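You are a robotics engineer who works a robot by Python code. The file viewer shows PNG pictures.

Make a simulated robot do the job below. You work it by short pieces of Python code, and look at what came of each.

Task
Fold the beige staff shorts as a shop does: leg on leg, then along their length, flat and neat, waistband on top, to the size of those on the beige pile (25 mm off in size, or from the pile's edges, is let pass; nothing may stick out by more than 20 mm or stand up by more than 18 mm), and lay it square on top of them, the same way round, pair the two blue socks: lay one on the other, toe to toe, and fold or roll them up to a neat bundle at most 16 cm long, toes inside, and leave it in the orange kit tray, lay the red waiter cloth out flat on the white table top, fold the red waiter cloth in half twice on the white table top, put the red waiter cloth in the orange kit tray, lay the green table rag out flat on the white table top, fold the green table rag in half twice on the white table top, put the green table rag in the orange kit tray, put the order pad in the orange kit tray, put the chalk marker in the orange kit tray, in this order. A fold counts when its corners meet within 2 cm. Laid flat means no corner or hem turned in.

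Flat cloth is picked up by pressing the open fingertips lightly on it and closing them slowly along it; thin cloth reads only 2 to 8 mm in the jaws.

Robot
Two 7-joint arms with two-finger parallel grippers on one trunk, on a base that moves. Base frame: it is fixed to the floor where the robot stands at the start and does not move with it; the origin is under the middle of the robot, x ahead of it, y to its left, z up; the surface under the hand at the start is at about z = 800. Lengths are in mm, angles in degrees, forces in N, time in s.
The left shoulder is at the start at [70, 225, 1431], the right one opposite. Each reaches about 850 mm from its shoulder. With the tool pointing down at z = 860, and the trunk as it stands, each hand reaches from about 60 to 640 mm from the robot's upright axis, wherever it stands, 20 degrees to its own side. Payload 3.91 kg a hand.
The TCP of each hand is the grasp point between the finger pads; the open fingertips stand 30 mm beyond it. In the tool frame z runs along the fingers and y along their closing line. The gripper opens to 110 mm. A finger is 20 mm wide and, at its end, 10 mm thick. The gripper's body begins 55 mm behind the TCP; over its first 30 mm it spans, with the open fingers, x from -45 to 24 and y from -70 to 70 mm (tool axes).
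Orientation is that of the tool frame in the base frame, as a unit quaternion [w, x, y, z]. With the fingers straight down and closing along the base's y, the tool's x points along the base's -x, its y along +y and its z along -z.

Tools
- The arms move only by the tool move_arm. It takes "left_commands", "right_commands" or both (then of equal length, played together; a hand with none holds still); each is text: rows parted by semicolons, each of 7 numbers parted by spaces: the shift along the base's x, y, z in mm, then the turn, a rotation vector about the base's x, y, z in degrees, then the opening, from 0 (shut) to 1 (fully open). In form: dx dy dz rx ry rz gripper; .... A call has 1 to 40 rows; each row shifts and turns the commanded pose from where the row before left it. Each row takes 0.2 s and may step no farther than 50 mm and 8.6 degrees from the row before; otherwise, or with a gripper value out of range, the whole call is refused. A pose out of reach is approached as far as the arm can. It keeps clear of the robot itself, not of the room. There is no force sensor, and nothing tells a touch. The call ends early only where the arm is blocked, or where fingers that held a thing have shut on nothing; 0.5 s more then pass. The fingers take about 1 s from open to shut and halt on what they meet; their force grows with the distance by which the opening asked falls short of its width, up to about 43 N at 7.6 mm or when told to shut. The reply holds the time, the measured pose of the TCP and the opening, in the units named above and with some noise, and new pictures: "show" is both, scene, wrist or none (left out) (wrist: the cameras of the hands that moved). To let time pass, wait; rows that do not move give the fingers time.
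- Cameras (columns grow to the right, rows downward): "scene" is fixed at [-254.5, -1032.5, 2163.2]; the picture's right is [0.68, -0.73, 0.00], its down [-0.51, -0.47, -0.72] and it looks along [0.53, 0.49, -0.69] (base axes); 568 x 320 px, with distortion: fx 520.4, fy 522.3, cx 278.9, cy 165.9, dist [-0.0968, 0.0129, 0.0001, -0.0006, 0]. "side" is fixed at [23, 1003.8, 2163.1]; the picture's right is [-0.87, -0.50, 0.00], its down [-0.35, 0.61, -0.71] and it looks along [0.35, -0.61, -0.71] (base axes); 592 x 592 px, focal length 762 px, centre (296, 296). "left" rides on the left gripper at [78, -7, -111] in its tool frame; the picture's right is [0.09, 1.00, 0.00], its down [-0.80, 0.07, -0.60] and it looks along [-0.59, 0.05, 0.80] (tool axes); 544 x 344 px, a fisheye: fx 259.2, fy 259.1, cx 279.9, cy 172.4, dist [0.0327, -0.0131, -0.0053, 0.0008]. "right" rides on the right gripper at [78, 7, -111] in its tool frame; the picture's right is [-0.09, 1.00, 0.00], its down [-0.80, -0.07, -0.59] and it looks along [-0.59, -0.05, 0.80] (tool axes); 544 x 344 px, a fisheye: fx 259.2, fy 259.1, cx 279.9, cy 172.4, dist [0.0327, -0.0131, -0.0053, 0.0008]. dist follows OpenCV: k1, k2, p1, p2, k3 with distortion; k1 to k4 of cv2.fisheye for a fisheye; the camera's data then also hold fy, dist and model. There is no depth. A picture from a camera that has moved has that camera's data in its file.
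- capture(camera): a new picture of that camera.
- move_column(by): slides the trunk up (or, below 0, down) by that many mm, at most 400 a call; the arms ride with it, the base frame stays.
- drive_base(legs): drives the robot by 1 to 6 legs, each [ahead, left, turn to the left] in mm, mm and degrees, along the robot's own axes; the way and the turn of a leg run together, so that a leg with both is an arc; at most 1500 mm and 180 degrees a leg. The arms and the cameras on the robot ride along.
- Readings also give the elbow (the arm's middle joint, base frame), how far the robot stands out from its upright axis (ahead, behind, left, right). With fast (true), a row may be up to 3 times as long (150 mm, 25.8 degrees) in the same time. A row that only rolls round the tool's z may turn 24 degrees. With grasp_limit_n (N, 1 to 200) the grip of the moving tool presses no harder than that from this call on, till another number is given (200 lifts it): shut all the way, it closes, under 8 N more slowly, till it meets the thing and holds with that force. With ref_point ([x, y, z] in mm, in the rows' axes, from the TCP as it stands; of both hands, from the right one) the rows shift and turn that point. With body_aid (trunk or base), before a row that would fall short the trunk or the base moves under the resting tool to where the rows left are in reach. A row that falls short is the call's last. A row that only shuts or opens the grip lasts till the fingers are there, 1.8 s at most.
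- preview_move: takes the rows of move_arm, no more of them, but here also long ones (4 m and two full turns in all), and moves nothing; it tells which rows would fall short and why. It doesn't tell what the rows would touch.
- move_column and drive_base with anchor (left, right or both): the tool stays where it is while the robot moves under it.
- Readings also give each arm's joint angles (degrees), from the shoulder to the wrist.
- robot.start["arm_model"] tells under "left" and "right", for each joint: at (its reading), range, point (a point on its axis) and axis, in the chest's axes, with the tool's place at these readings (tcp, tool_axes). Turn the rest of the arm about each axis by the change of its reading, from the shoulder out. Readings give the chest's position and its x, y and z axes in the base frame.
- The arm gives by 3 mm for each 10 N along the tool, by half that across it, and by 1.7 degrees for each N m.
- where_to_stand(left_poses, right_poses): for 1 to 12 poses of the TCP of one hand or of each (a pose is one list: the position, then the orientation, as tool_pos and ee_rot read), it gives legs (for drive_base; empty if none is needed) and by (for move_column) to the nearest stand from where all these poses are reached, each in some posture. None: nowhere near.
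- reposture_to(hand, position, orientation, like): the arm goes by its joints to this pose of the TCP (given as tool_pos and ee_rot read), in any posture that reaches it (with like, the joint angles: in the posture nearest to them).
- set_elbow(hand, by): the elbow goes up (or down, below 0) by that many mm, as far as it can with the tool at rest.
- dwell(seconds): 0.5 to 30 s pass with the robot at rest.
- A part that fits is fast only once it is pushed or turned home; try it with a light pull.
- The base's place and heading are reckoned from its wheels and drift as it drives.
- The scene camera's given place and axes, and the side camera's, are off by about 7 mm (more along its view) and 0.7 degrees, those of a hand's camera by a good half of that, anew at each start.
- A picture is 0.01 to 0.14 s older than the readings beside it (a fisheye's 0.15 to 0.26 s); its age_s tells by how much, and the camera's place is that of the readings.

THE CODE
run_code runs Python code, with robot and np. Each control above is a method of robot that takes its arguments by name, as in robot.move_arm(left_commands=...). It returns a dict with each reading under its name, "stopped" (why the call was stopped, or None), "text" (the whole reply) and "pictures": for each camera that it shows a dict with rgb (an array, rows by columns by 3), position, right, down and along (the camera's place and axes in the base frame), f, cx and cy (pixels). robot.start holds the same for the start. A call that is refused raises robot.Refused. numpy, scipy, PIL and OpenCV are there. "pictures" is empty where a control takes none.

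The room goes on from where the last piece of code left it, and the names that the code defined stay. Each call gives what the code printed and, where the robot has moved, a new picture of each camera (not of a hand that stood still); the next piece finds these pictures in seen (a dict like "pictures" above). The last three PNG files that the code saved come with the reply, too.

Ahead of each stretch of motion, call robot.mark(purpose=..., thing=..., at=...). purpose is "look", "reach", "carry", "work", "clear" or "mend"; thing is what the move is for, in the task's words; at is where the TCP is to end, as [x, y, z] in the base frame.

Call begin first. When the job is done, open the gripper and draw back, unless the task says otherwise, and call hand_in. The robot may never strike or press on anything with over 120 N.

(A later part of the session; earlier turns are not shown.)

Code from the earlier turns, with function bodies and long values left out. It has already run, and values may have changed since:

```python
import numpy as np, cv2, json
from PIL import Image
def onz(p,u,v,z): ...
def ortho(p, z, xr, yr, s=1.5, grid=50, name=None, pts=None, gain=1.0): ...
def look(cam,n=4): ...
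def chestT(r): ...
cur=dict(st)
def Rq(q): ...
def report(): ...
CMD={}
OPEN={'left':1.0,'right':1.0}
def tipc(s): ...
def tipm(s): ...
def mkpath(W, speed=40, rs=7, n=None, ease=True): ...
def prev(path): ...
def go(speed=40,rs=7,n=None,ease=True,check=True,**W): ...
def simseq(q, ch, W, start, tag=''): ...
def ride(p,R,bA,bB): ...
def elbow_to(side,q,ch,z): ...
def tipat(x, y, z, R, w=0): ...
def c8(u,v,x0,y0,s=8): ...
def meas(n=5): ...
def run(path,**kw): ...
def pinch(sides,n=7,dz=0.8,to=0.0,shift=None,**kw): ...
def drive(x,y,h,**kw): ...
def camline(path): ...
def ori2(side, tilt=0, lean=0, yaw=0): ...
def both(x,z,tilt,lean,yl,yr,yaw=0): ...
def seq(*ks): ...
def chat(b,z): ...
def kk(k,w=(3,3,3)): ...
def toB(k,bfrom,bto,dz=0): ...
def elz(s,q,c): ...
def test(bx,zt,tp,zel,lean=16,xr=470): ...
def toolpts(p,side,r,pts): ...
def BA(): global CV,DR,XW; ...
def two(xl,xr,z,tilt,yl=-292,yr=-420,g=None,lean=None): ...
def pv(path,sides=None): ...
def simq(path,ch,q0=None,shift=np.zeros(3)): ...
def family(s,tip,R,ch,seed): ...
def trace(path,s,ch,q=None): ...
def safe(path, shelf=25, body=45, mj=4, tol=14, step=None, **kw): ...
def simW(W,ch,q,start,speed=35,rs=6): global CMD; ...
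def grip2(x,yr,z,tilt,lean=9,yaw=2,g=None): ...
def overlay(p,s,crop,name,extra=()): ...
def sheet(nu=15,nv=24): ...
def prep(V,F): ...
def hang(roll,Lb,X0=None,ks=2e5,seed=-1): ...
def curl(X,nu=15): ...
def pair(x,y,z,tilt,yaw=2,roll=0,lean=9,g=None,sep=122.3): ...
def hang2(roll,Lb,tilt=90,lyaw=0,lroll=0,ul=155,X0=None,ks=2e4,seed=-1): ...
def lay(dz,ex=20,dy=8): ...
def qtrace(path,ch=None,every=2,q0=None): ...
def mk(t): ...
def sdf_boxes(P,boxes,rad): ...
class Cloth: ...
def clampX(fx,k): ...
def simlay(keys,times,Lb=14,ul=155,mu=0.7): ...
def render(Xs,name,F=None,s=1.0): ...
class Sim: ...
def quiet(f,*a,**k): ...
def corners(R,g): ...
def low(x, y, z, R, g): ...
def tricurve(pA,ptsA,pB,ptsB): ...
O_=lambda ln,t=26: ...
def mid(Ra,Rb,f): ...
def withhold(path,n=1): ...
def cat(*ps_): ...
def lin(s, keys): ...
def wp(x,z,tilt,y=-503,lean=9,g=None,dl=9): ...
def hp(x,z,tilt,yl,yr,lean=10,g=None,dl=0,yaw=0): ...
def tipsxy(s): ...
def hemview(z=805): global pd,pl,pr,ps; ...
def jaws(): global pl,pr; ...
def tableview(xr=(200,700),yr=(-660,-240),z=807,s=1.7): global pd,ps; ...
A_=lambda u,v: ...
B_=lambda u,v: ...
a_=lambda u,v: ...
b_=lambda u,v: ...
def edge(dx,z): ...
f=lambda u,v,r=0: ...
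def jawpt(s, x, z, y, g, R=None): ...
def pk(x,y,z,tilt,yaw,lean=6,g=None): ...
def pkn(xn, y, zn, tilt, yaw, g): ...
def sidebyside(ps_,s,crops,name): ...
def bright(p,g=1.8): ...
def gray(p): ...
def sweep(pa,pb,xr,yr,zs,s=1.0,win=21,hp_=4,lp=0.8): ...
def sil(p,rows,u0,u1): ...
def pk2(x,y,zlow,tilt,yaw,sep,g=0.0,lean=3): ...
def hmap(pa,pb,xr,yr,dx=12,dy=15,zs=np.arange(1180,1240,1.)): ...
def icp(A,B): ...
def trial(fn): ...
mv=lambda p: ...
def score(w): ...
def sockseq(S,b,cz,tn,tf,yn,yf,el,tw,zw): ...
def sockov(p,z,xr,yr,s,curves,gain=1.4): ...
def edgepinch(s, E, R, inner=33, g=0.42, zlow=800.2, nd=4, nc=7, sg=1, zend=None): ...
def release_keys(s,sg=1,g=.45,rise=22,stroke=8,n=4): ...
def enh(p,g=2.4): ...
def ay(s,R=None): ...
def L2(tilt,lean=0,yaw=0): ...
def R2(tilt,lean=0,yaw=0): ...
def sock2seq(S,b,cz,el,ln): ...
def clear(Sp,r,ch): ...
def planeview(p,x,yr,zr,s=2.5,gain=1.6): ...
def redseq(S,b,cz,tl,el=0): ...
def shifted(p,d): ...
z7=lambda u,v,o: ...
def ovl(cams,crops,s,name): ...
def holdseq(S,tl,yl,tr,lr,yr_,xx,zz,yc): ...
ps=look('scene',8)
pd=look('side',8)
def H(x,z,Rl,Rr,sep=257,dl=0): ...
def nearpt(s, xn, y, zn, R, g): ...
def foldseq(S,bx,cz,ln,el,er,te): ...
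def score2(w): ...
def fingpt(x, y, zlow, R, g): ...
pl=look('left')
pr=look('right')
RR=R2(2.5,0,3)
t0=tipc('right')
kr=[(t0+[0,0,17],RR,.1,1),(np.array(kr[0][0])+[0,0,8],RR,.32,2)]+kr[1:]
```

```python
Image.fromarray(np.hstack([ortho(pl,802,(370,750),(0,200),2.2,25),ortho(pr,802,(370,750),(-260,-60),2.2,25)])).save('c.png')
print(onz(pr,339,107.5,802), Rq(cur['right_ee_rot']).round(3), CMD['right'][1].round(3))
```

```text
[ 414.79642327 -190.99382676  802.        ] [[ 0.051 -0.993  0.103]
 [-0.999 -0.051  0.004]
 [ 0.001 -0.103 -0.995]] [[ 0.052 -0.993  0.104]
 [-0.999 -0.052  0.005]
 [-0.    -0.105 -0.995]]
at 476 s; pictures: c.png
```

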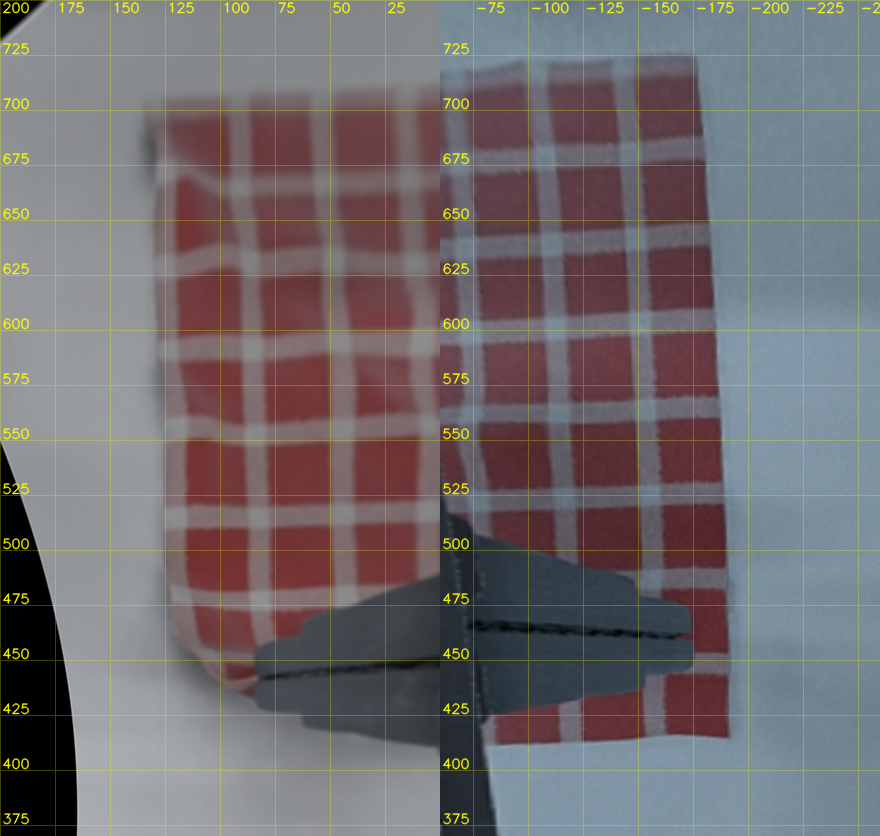

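```python
RR=R2(1.0,0,2)
kr=edgepinch('right',(415,-177),RR,inner=37,g=.41,zlow=799.3,zend=800.3,nd=3,nc=8,sg=1)
for k in kr: print(np.round(k[0],1),k[2],k[3])
robot.mark(purpose='mend',thing='red waiter cloth, near right corner',at=[450,-176,831])
safe(lin('right',kr),body=30,mj=3)
jaws()
```

```text
[ 429.4 -176.5  811.9] 0.41 2
[ 429.4 -176.5  799.9] 0.41 2
[ 429.4 -176.5  799.9] 0.41 1
[ 450.  -175.8  800.5] 0 8
[ 450.  -175.8  800.5] 0 2
right tip [ 449.7 -176.8  801.5] err [-0.3 -1.   1. ] w 2.3 q [12, -2, -4, 80, -41, -91, -47]
at 479 s; pictures: scene, right, side, a.png
```

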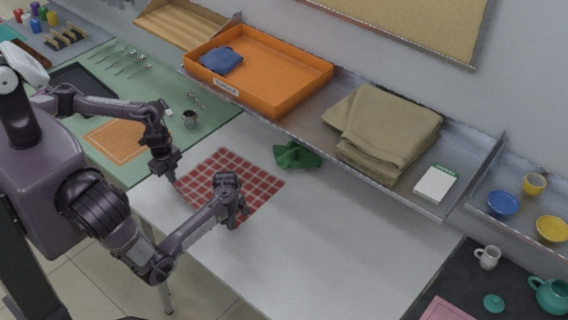

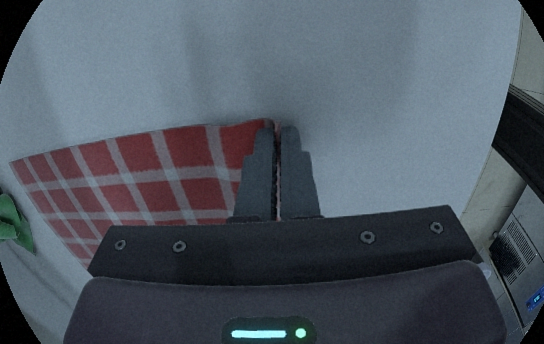

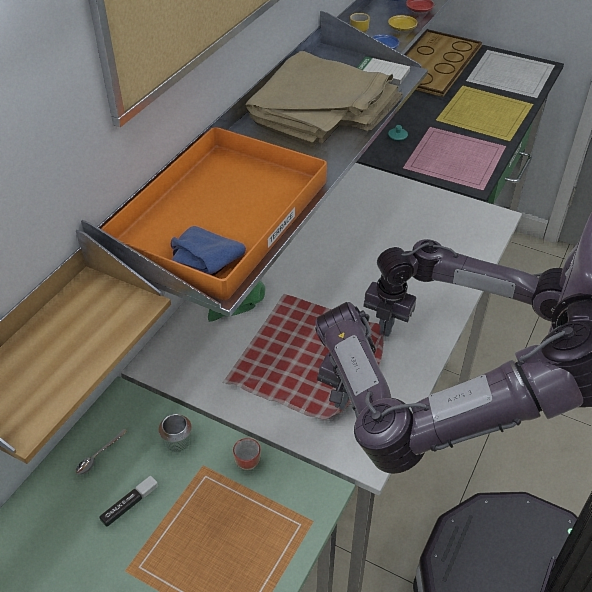

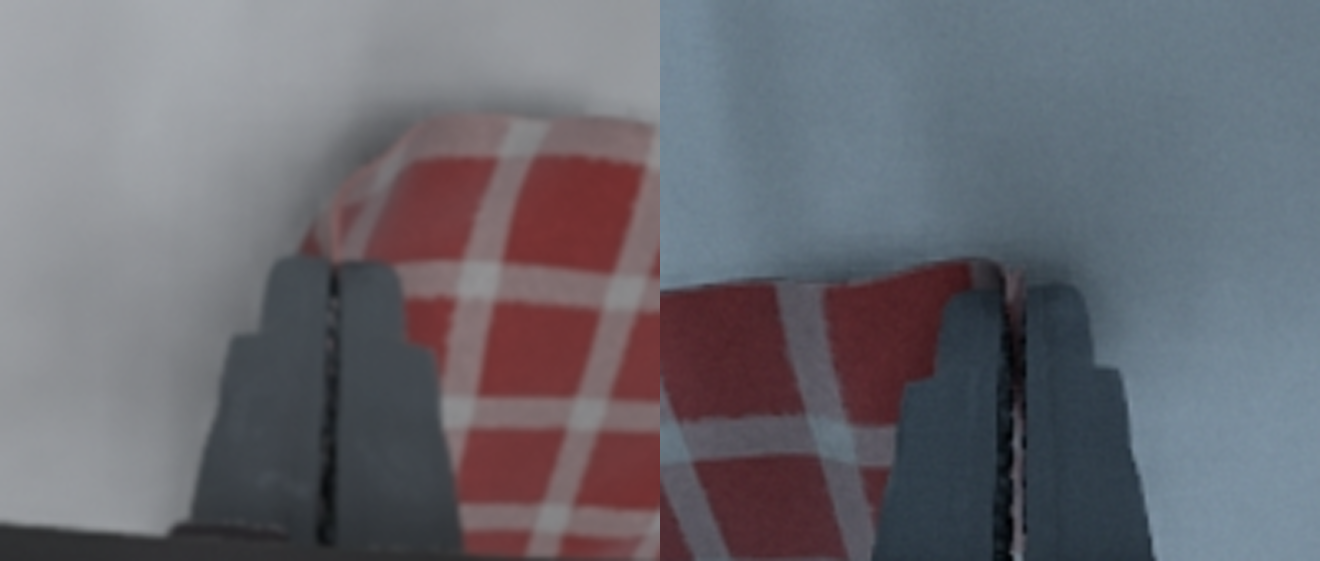

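```python
W={'left':[((445,98,855),L2(7,2,3),0),((478,101,884),L2(10,2,3),0),((552,107,912),L2(19,2,3),0),((628,112,888),L2(29,2,3),0),((676,114,842),L2(33,2,3),0)],
   'right':[((458,-175,838),R2(5,0,3),0),((485,-173,866),R2(9,0,3),0),((558,-169,892),R2(19,0,3),0),((628,-164,872),R2(29,0,3),0),((672,-162,836),R2(33,0,3),0)]}
path=mkpath(W,speed=24); print(len(path['left'][0]),simq(path,chestT(cur)))
robot.mark(purpose='work',thing='red waiter cloth, first fold',at=[678,115,837])
safe(path,body=30,mj=3,step=8)
pl=look('left'); pr=look('right')
Image.fromarray(np.hstack([cv2.resize(p['rgb'],None,fx=1.6,fy=1.6,interpolation=cv2.INTER_CUBIC) for p in (pl,pr)])).save('a.png')
tableview((450,850),(-280,200),802,1.6)
```

```text
15 {'left': ([40, 74, 213, 99], 7, 0, [63, 18, -85, 45, -36, -26, 14]), 'right': ([60, 67, 218, 42], 19, 0, [39, 7, -32, 49, -17, -48, -49])}
left tip [561.6 107.2 911.7] err [ 1.3 -0.4  0.2] w 0.4 q [68, 32, -80, 79, -66, -30, 40]
right tip [ 565.2 -169.6  891.7] err [-0.8 -1.1 -0. ] w 2.3 q [23, 4, -11, 81, -37, -81, -44]
left tip [678.2 113.9 840.8] err [ 2.3 -0.1 -1.1] w 0.4 q [65, 19, -88, 47, -36, -25, 17]
right tip [ 671.4 -162.   836.1] err [-0.7  0.1  0. ] w 2.3 q [38, 8, -32, 52, -16, -50, -48]
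at 484 s; pictures: scene, right, left, side, a.png, b.png
```

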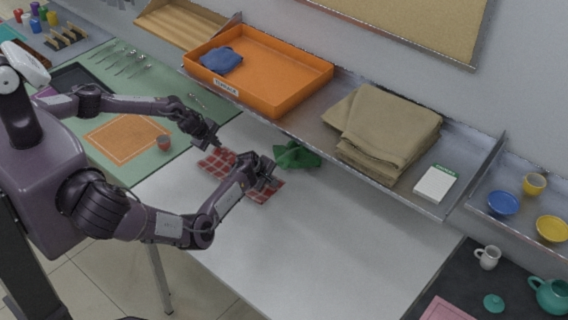

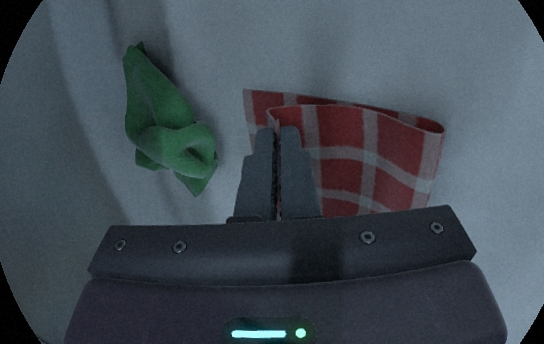

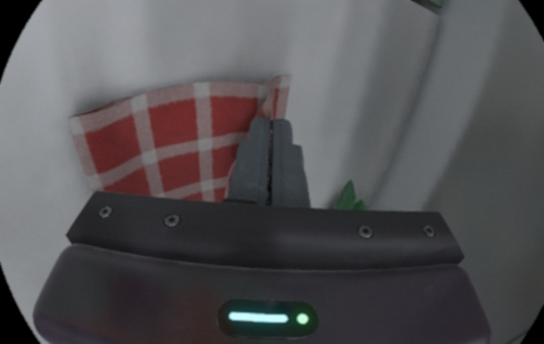

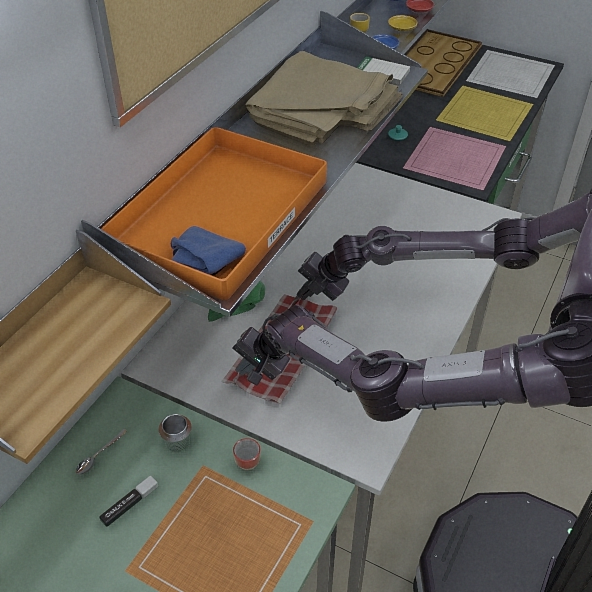

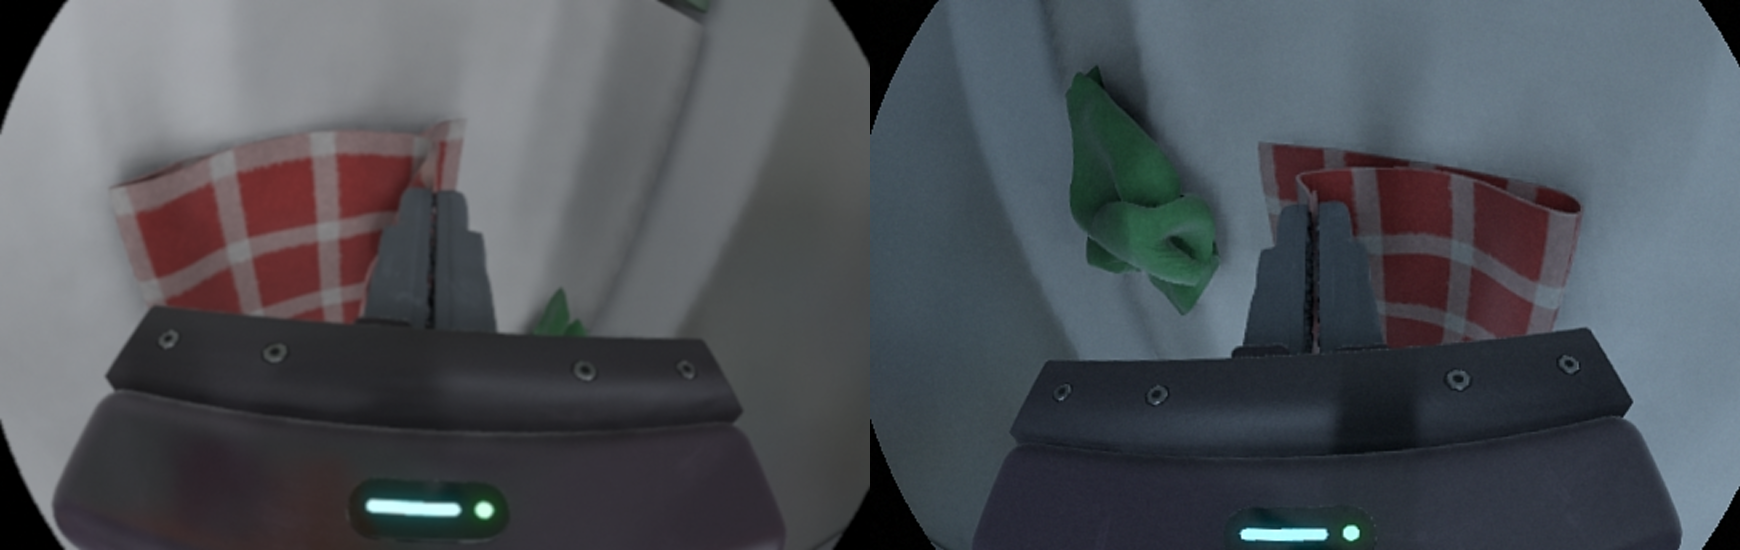

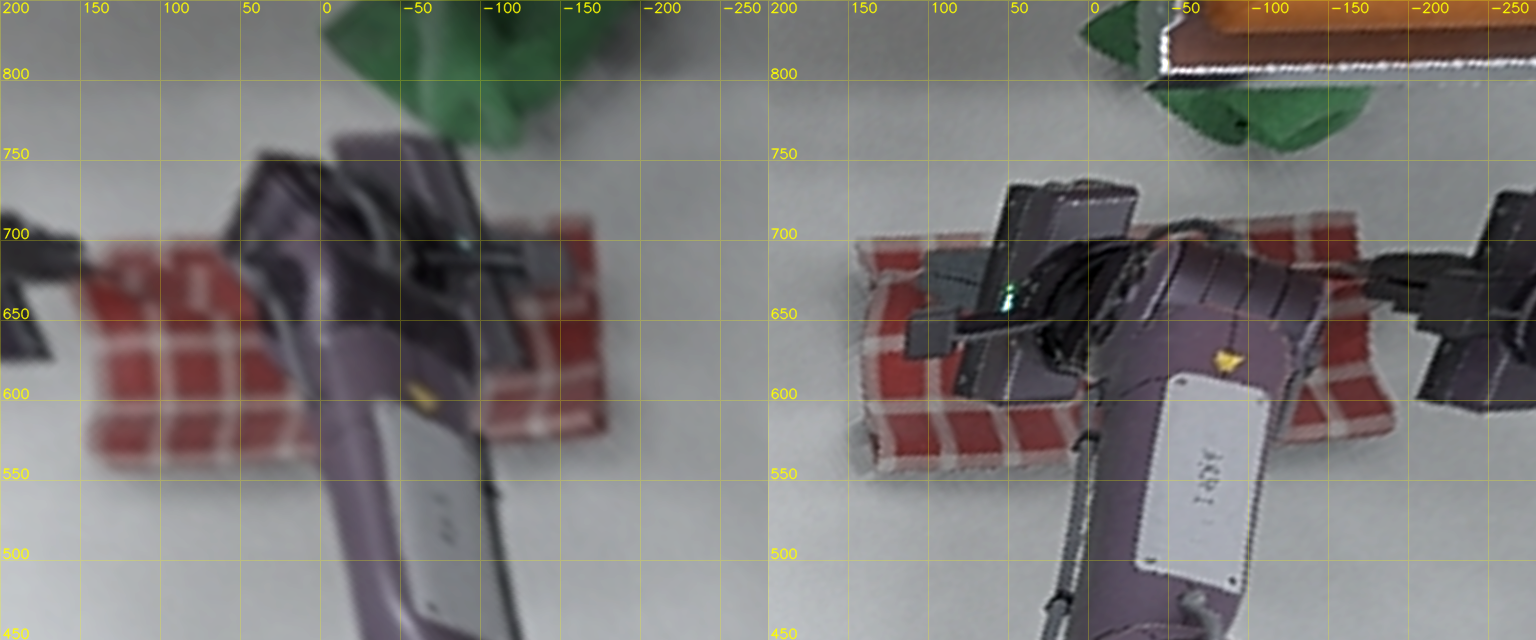

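```python
print('FL',onz(pl,290.5,74.5,802),'FR',onz(pr,243,89.5,802))
print('foldL',onz(pl,69,118,812),'foldR',onz(pr,444,131,812))
sidebyside([enh(pl,1.5),enh(pr,1.8)],6,[(215,50,335,170),(220,60,340,180)],'a.png')
Image.fromarray(np.hstack([ortho(pl,802,(520,760),(20,180),3.5,25,gain=1.3),ortho(pr,802,(520,760),(-230,-70),3.5,25,gain=1.5)])).save('c.png')
```

```text
FL [714.9615169  134.29355914 802.        ] FR [ 724.22853589 -175.36877684  802.        ]
foldL [569.42687249 130.73944867 812.        ] foldR [ 583.84545331 -182.46944823  812.        ]
at 484 s; pictures: a.png, c.png
```

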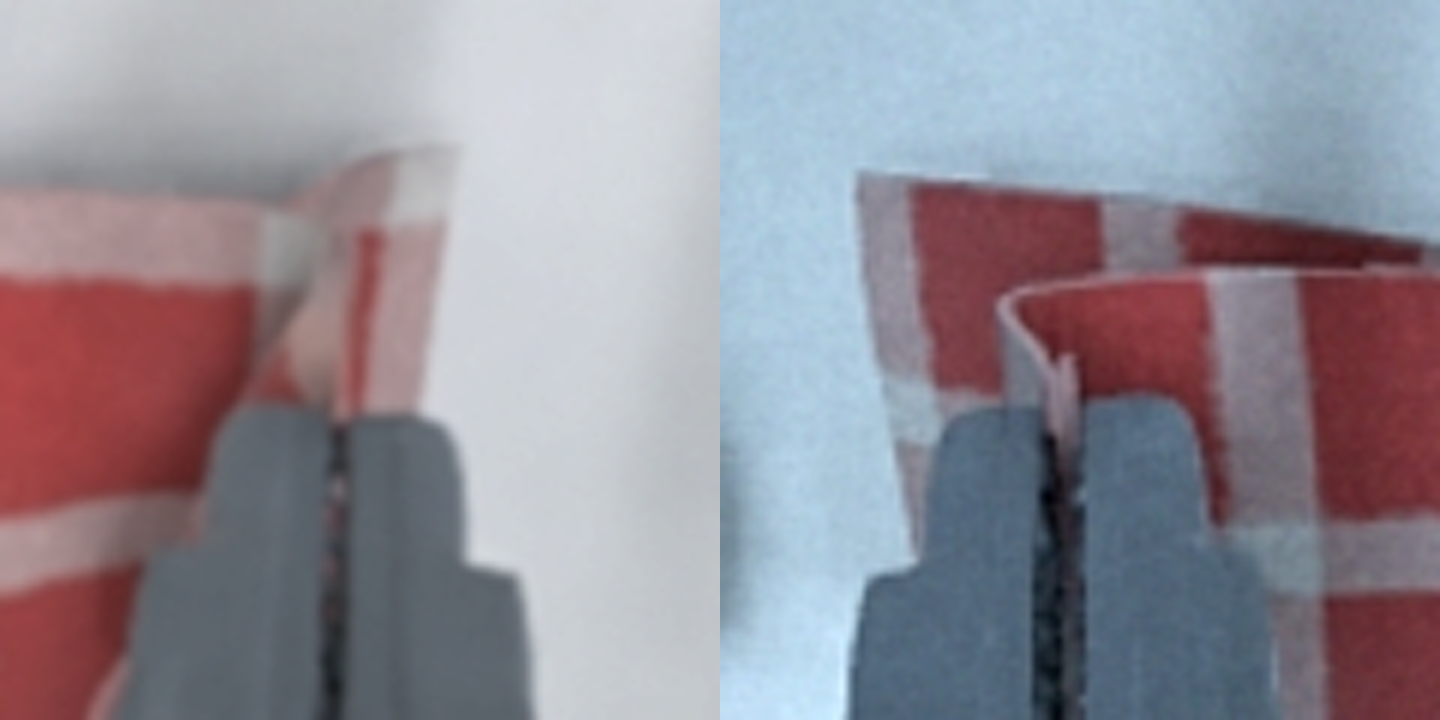

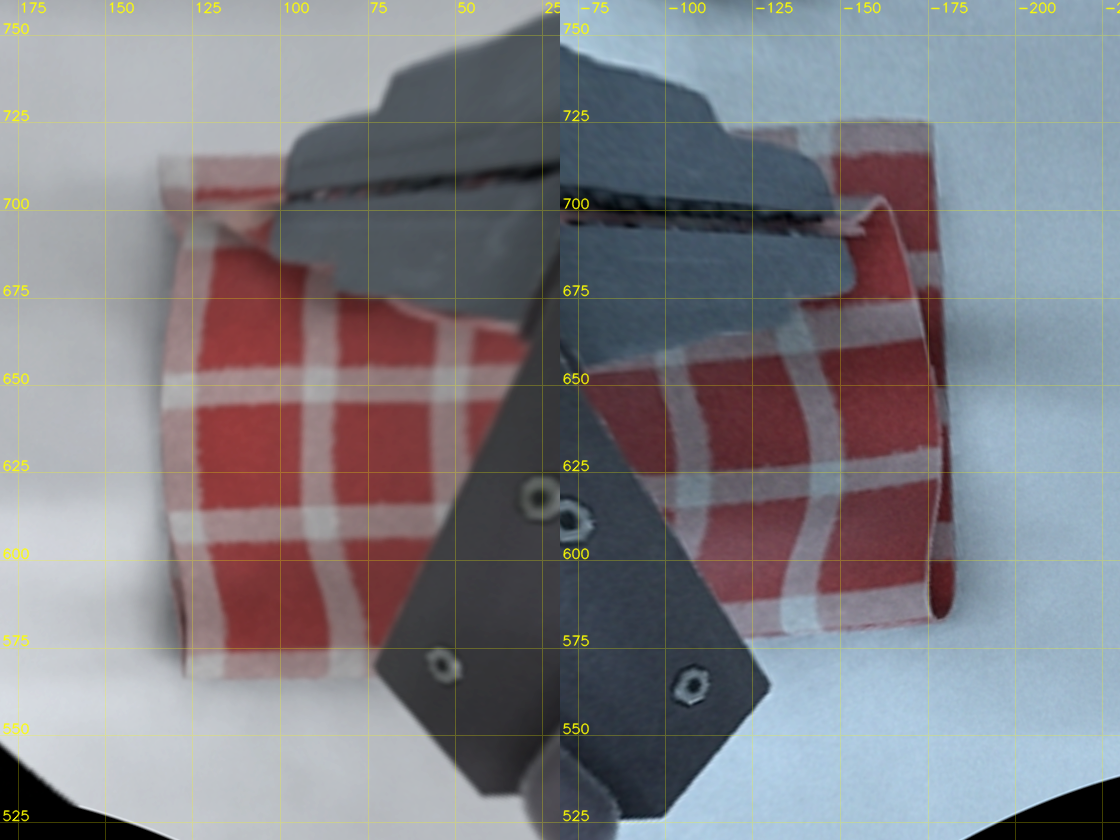

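```python
RL=L2(33,2,3); RR=R2(33,0,3)
a=low(693,114,805.6,RL,0); b=low(688,-161,804.8,RR,0)
kl=[((687,114,822),RL,0,2),(a[0],RL,0,2),(a[0],RL,0,1),nearpt('left',a[0][0],a[0][1],a[0][2],RL,.36)+(4,)]
kr=[((682,-161,820),RR,0,2),(b[0],RR,0,2),(b[0],RR,0,1),nearpt('right',b[0][0],b[0][1],b[0][2],RR,.42)+(4,)]
path={**lin('left',kl),**lin('right',kr)}; print(simq(path,chestT(cur)))
safe(path,body=30,mj=3,step=5)
pl=look('left'); pr=look('right')
sidebyside([enh(pl,1.5),enh(pr,1.8)],3.4,[(130,40,350,220),(200,40,420,220)],'a.png')
Image.fromarray(np.hstack([ortho(pl,803,(520,760),(20,180),3.5,25,gain=1.3),ortho(pr,803,(520,760),(-230,-70),3.5,25,gain=1.5)])).save('c.png')
```

```text
{'left': ([38, 43, 180, 99], 12, 0, [65, 1, -88, 15, -32, -12, 8]), 'right': ([79, 42, 183, 98], 23, 0, [50, 0, -32, 26, -14, -38, -53])}
left tip [696.6 112.8 810.4] err [ 3.7 -1.2 -0.9] w 0.4 q [63, 9, -88, 28, -32, -17, 11]
right tip [ 687.3 -161.3  810. ] err [-0.8 -0.2 -0.3] w 2.3 q [43, 4, -34, 38, -14, -42, -50]
left tip [715.7 113.1 820.1] err [ 6.1 -1.8 -2.1] w 39.1 q [64, -1, -83, 9, -31, -12, 2]
right tip [ 706.4 -161.6  822.9] err [-0.8 -1.5  0.1] w 46.2 q [48, 2, -31, 30, -14, -41, -53]
at 488 s; pictures: scene, right, left, side, a.png, c.png
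```

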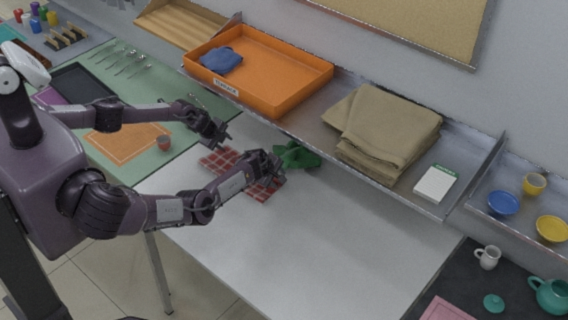

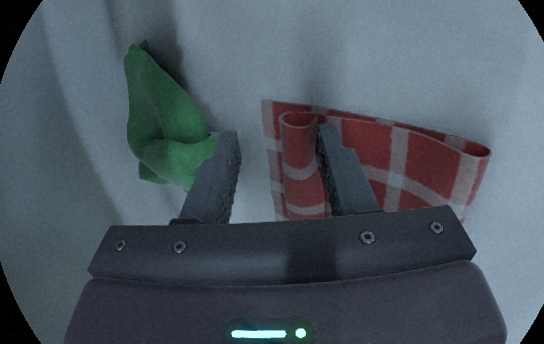

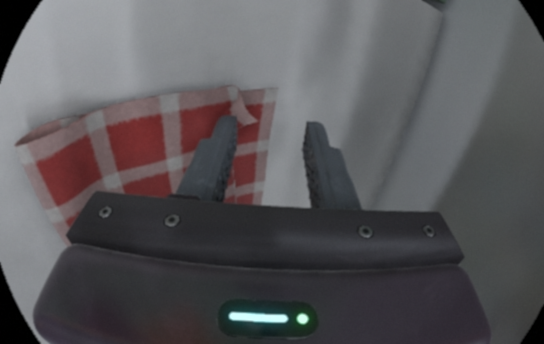

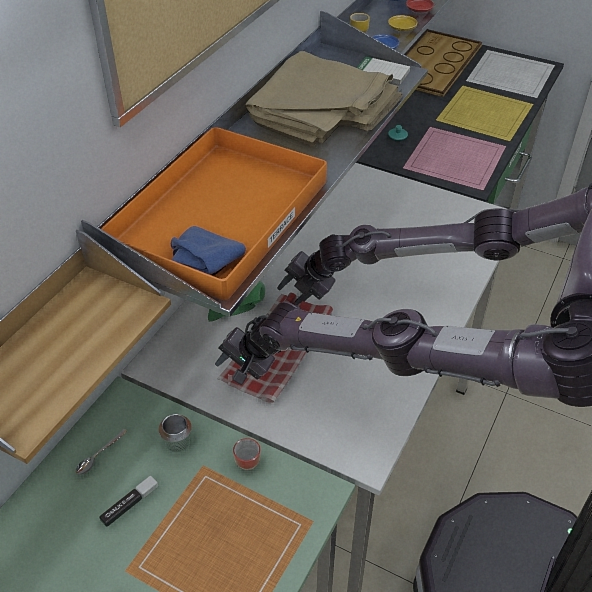

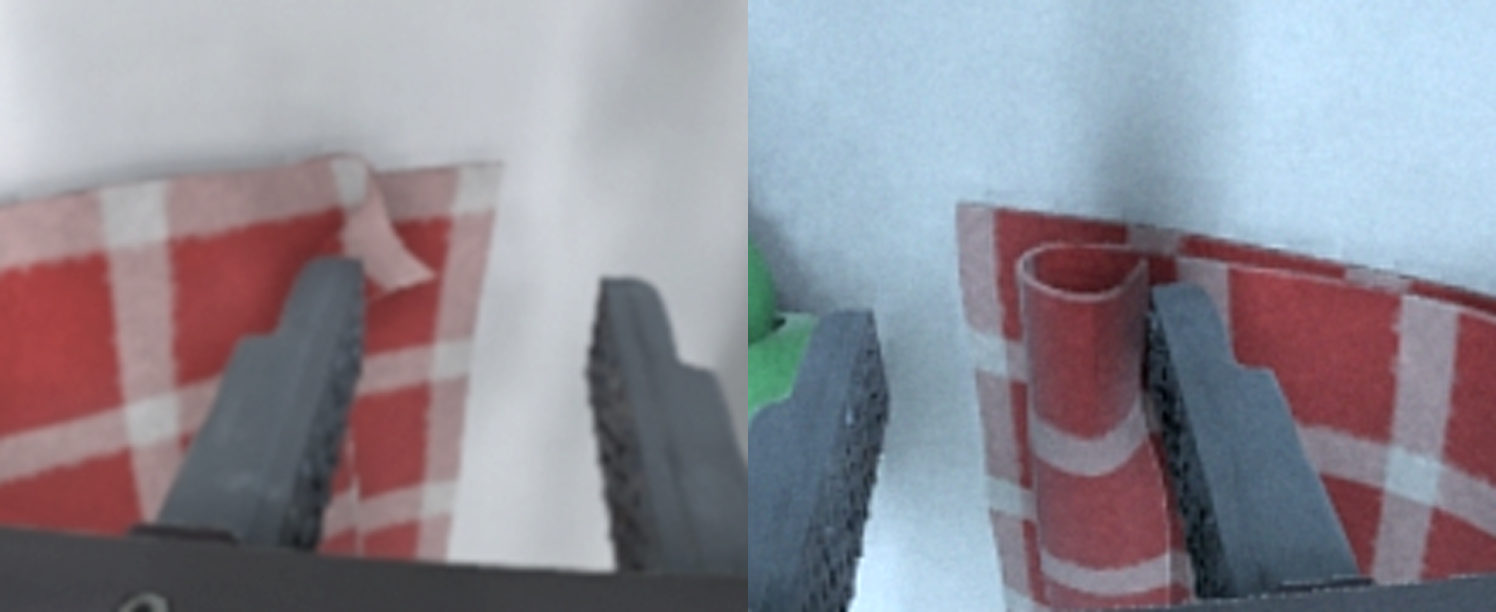

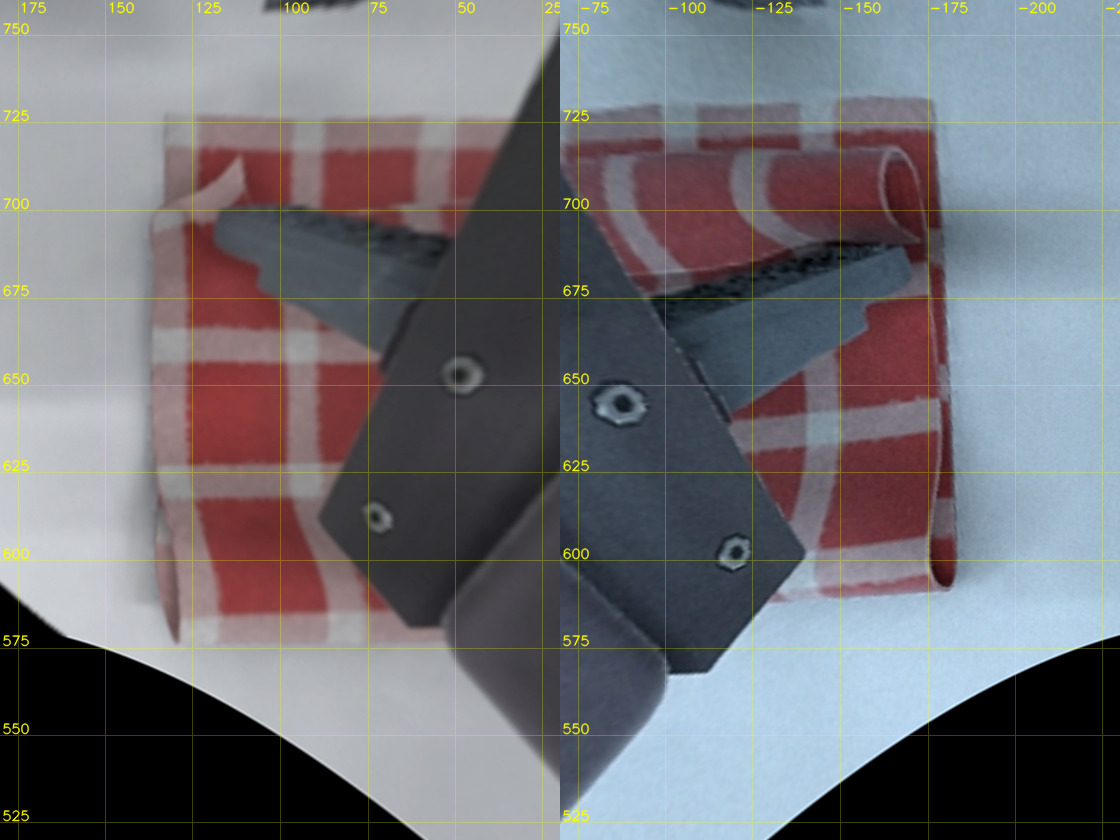

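```python
tableview((520,800),(-220,180),805,1.9)
sidebyside([enh(ps,1.3),enh(pd,1.3)],7,[(190,125,300,225),(215,290,325,390)],'a.png')
Image.fromarray(np.vstack([cv2.resize(enh(p,1.7)['rgb'][60:240,60:500],None,fx=3,fy=3,interpolation=cv2.INTER_CUBIC) for p in (pl,pr)])).save('c.png')
```

```text
at 488 s; pictures: b.png, a.png, c.png
```

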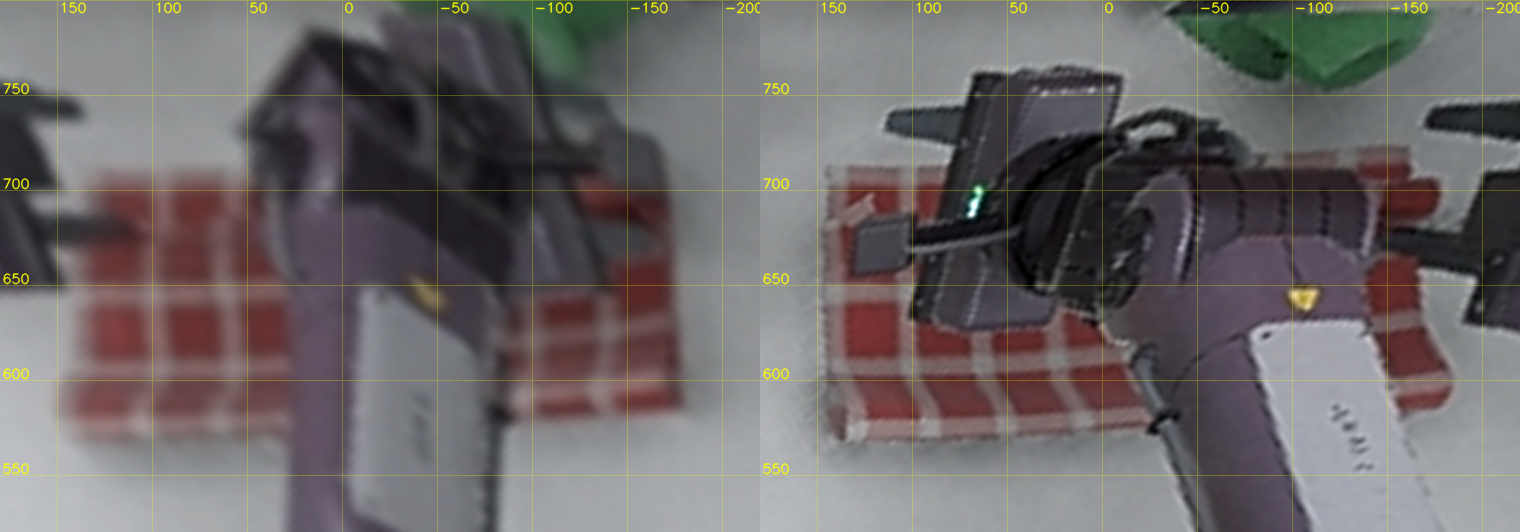

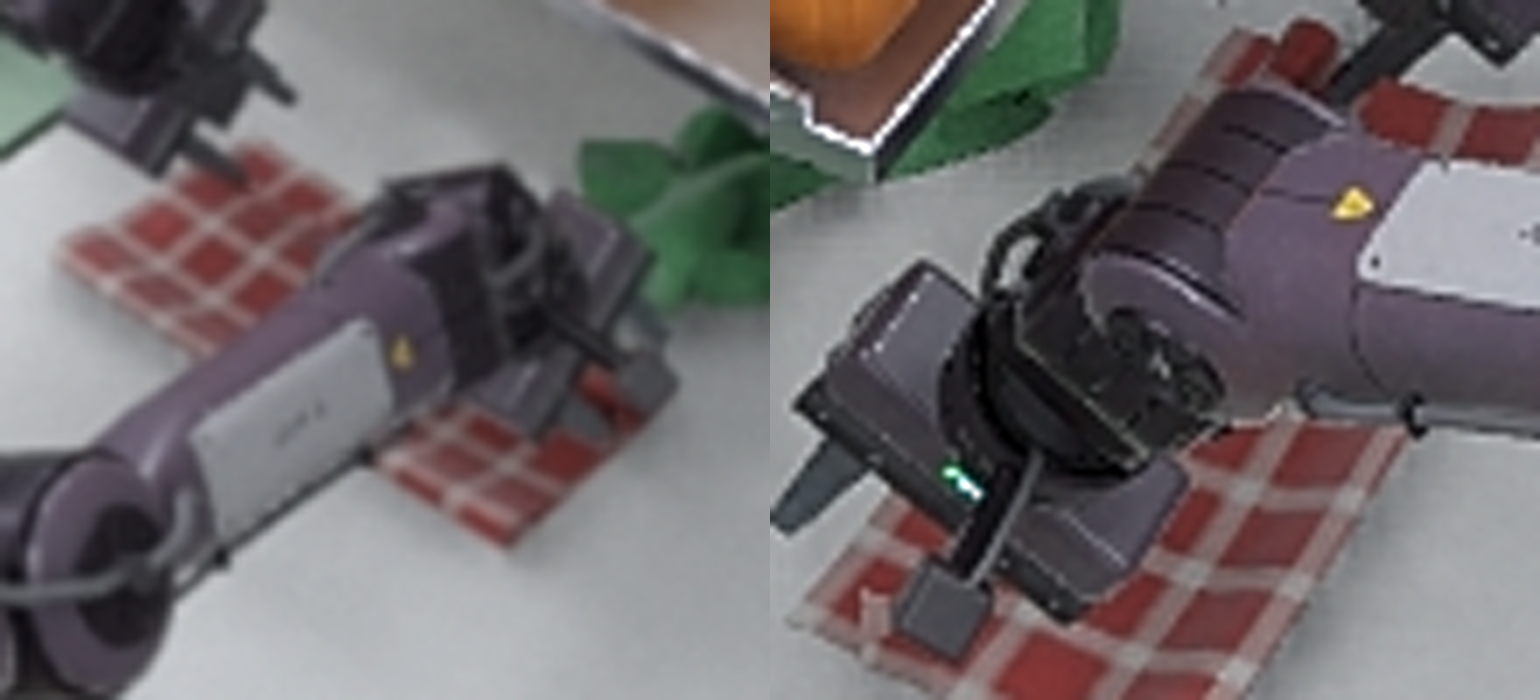

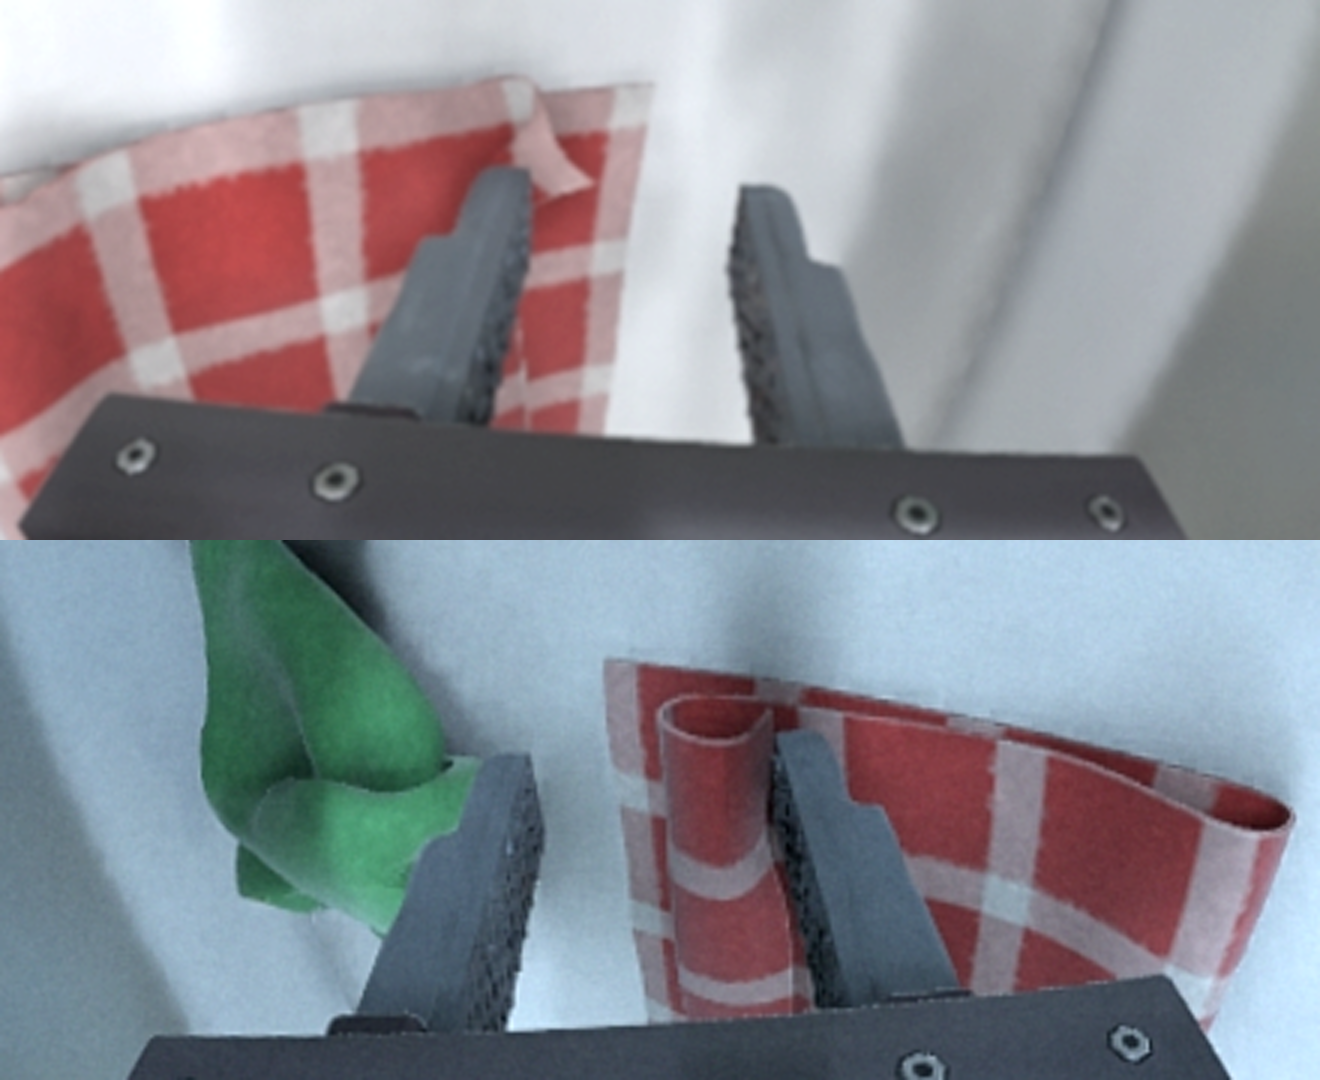

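```python
def lowedge(s):
    R=Rq(cur[s+'_ee_rot']); c=corners(R,cur[s+'_grip_width']/110); i=np.argsort(c[:,2])[:2]; return tipm(s)+c[i].mean(0), (tipm(s)+c)[:,2].min()
print(lowedge('left'),lowedge('right'))
def lowedge_c(s):
    R=CMD[s][1]; c=corners(R,OPEN[s]); i=np.argsort(c[:,2])[:2]; return tipc(s)+c[i].mean(0)
cl=lowedge_c('left'); cr=lowedge_c('right'); print(cl,cr)
Wl=[fingpt(cl[0],cl[1],804.6,L2(33,1,3),.36),fingpt(cl[0]-28,cl[1]-1,803.6,L2(33,1,3),.36),fingpt(cl[0]-90,cl[1]-1,802.9,L2(28,1,3),.36),fingpt(cl[0]-186,cl[1]-1,802.6,L2(14,1,3),.36)]
Wr=[fingpt(cr[0],cr[1],802.7,R2(33,0,3),.42),fingpt(cr[0]-31,cr[1],802.6,R2(33,0,3),.42),fingpt(cr[0]-94,cr[1],802.6,R2(28,0,3),.38),fingpt(cr[0]-190,cr[1],802.6,R2(14,0,3),.30)]
path={**lin('left',[w+(n,) for w,n in zip(Wl,(1,2,3,5))]),**lin('right',[w+(n,) for w,n in zip(Wr,(1,2,3,5))])}
print(simq(path,chestT(cur)))
# contact height along the way
for s in path:
    print(s,[round(float((P+30*R[:,2]+corners(R,g))[:,2].min()),1) for P,R,g in zip(*path[s])])
```

```text
(array([690.97751673, 111.64484802, 803.95440334]), np.float64(803.6261609705845)) (array([ 678.63644346, -162.86852542,  804.9540739 ]), np.float64(804.9484311985441))
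[684.62478801 113.56107374 805.89269181] [ 679.62478801 -161.43892626  804.8       ]
{'left': ([40, 52, 179, 99], 8, 0, [60, 28, -83, 68, -59, -29, 32]), 'right': ([81, 52, 183, 75], 22, 0, [18, 6, -17, 76, -34, -75, -43])}
left [804.6, 804.1, 803.6, 803.4, 803.1, 802.9, 802.8, 802.7, 802.6, 802.6, 802.6]
right [802.7, 802.7, 802.6, 802.6, 802.6, 802.6, 802.7, 802.8, 802.8, 802.7, 802.6]
at 488 s; pictures: none, as the robot has not moved
```

```python
robot.mark(purpose='mend',thing='red waiter cloth, slide it out from under the shelf',at=[505,-161,840])
safe(path,body=30,mj=3,step=6)
def wv(xr,yl=(20,180),yr=(-230,-70),z=803,s=3.3):
    global pl,pr
    pl=look('left'); pr=look('right')
    Image.fromarray(np.vstack([cv2.resize(enh(p,1.5)['rgb'][50:230,50:500],None,fx=2.8,fy=2.8,interpolation=cv2.INTER_CUBIC) for p in (pl,pr)])).save('a.png')
    Image.fromarray(np.hstack([ortho(pl,z,xr,yl,s,25,gain=1.2),ortho(pr,z,xr,yr,s,25,gain=1.3)])).save('c.png')
wv((360,600)); print(lowedge('left'),lowedge('right'))
```

```text
left tip [622.2 115.1 817.1] err [ 1.2  1.1 -0. ] w 39.1 q [60, 24, -84, 58, -40, -31, 19]
right tip [ 612.2 -160.4  817.3] err [-0.7 -0.3  0.2] w 42.0 q [29, 10, -30, 64, -20, -57, -46]
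left tip [528.7 114.4 810.1] err [1.2 0.4 0.1] w 39.1 q [58, 28, -80, 69, -60, -31, 31]
right tip [ 514.3 -161.   808.9] err [-1.  -0.9 -0.1] w 31.9 q [18, 6, -17, 77, -35, -76, -42]
(array([500.07169415, 112.76064812, 802.93813774]), np.float64(802.7443919317581)) (array([ 489.12968679, -162.23086147,  802.64777217]), np.float64(802.6357220436462))
at 492 s; pictures: scene, right, left, side, a.png, c.png
```

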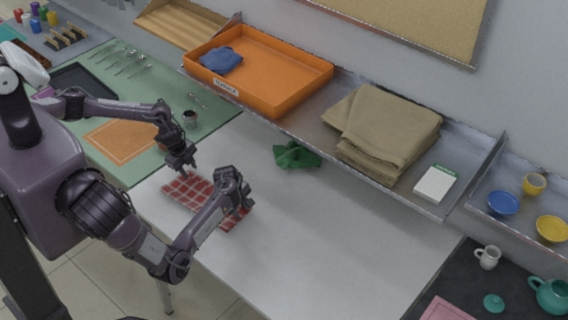

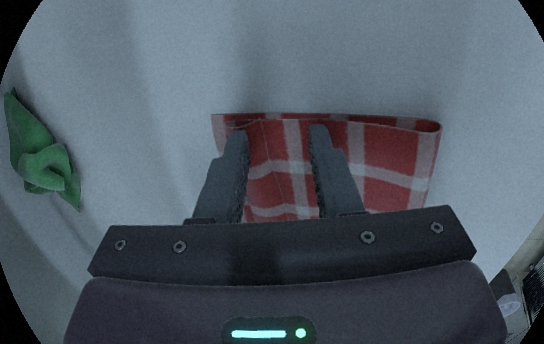

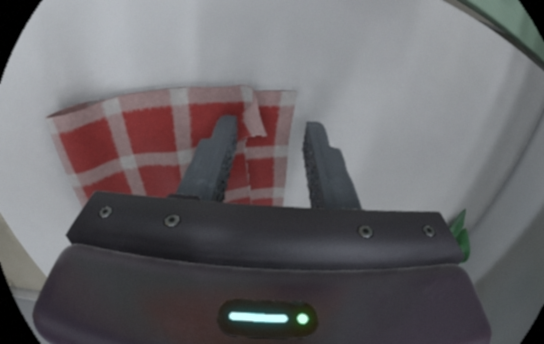

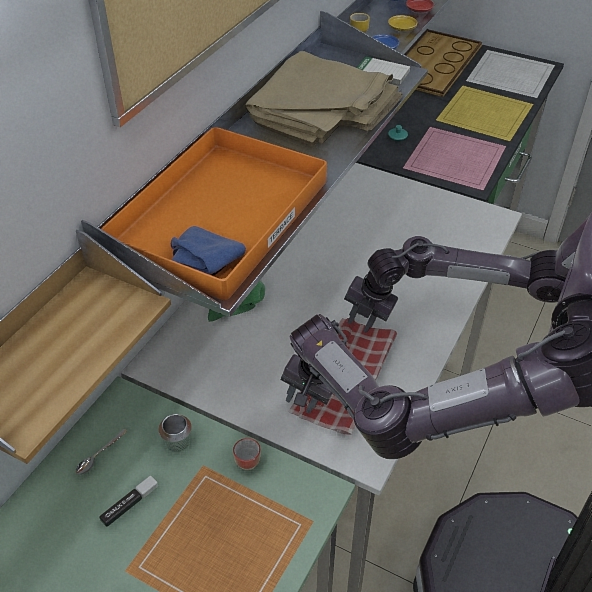

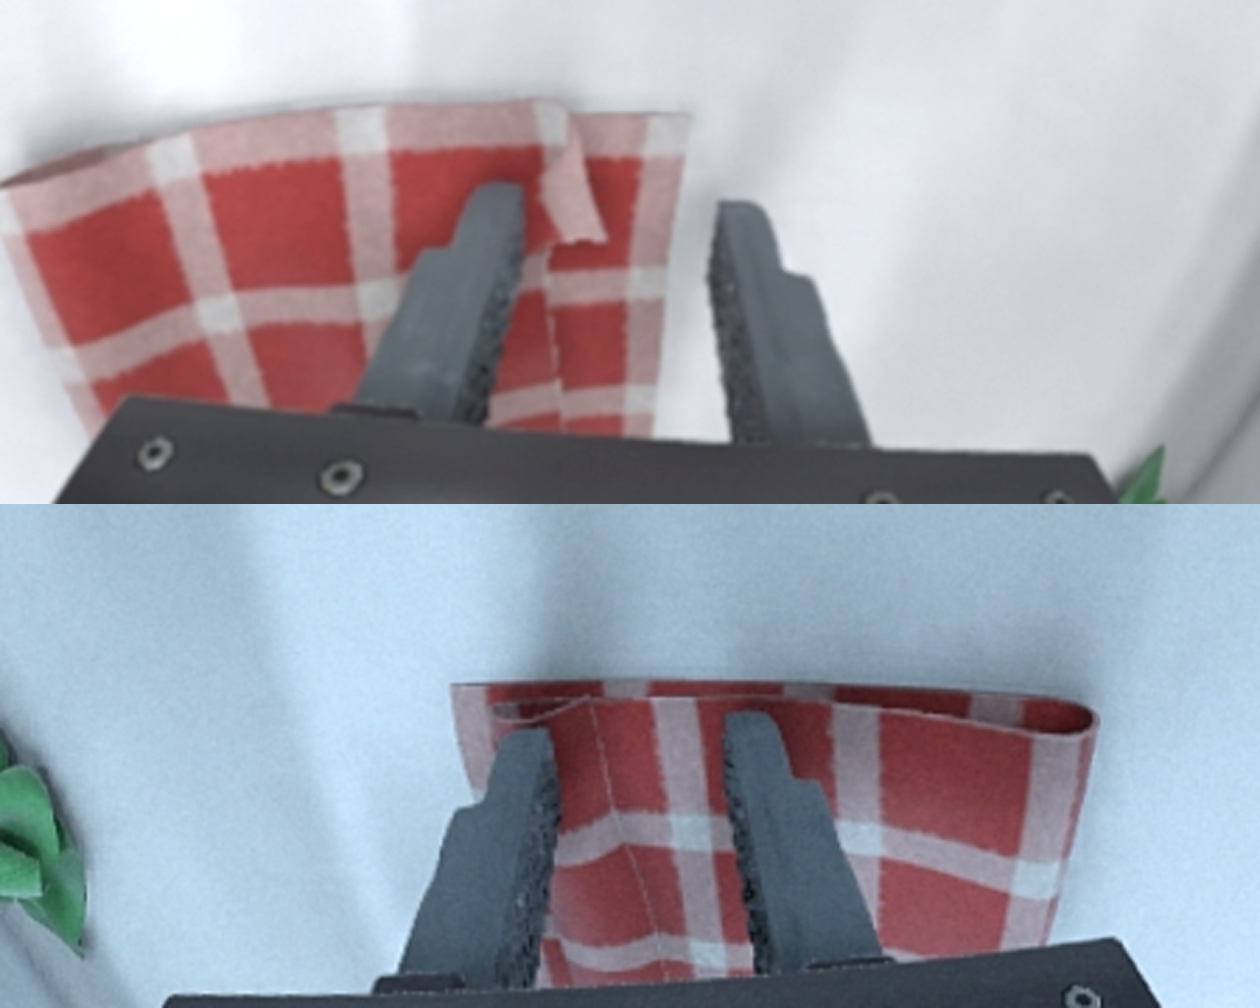

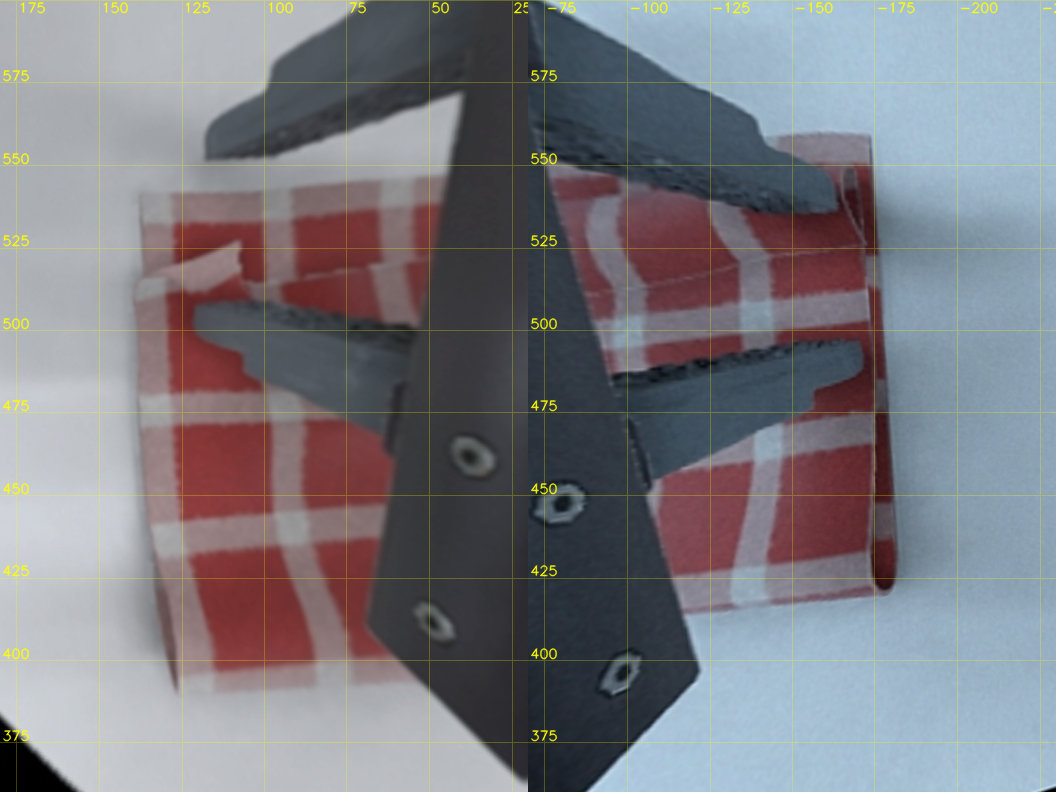

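```python
tableview((350,620),(-220,180),805,1.9)
sidebyside([enh(ps,1.3),enh(pd,1.3)],8,[(155,155,260,240),(280,355,365,440)],'a.png')
sidebyside([enh(look('left',8),1.2),enh(look('right',8),1.6)],6,[(200,75,320,210),(200,95,340,230)],'c.png')
```

```text
at 492 s; pictures: b.png, a.png, c.png
```

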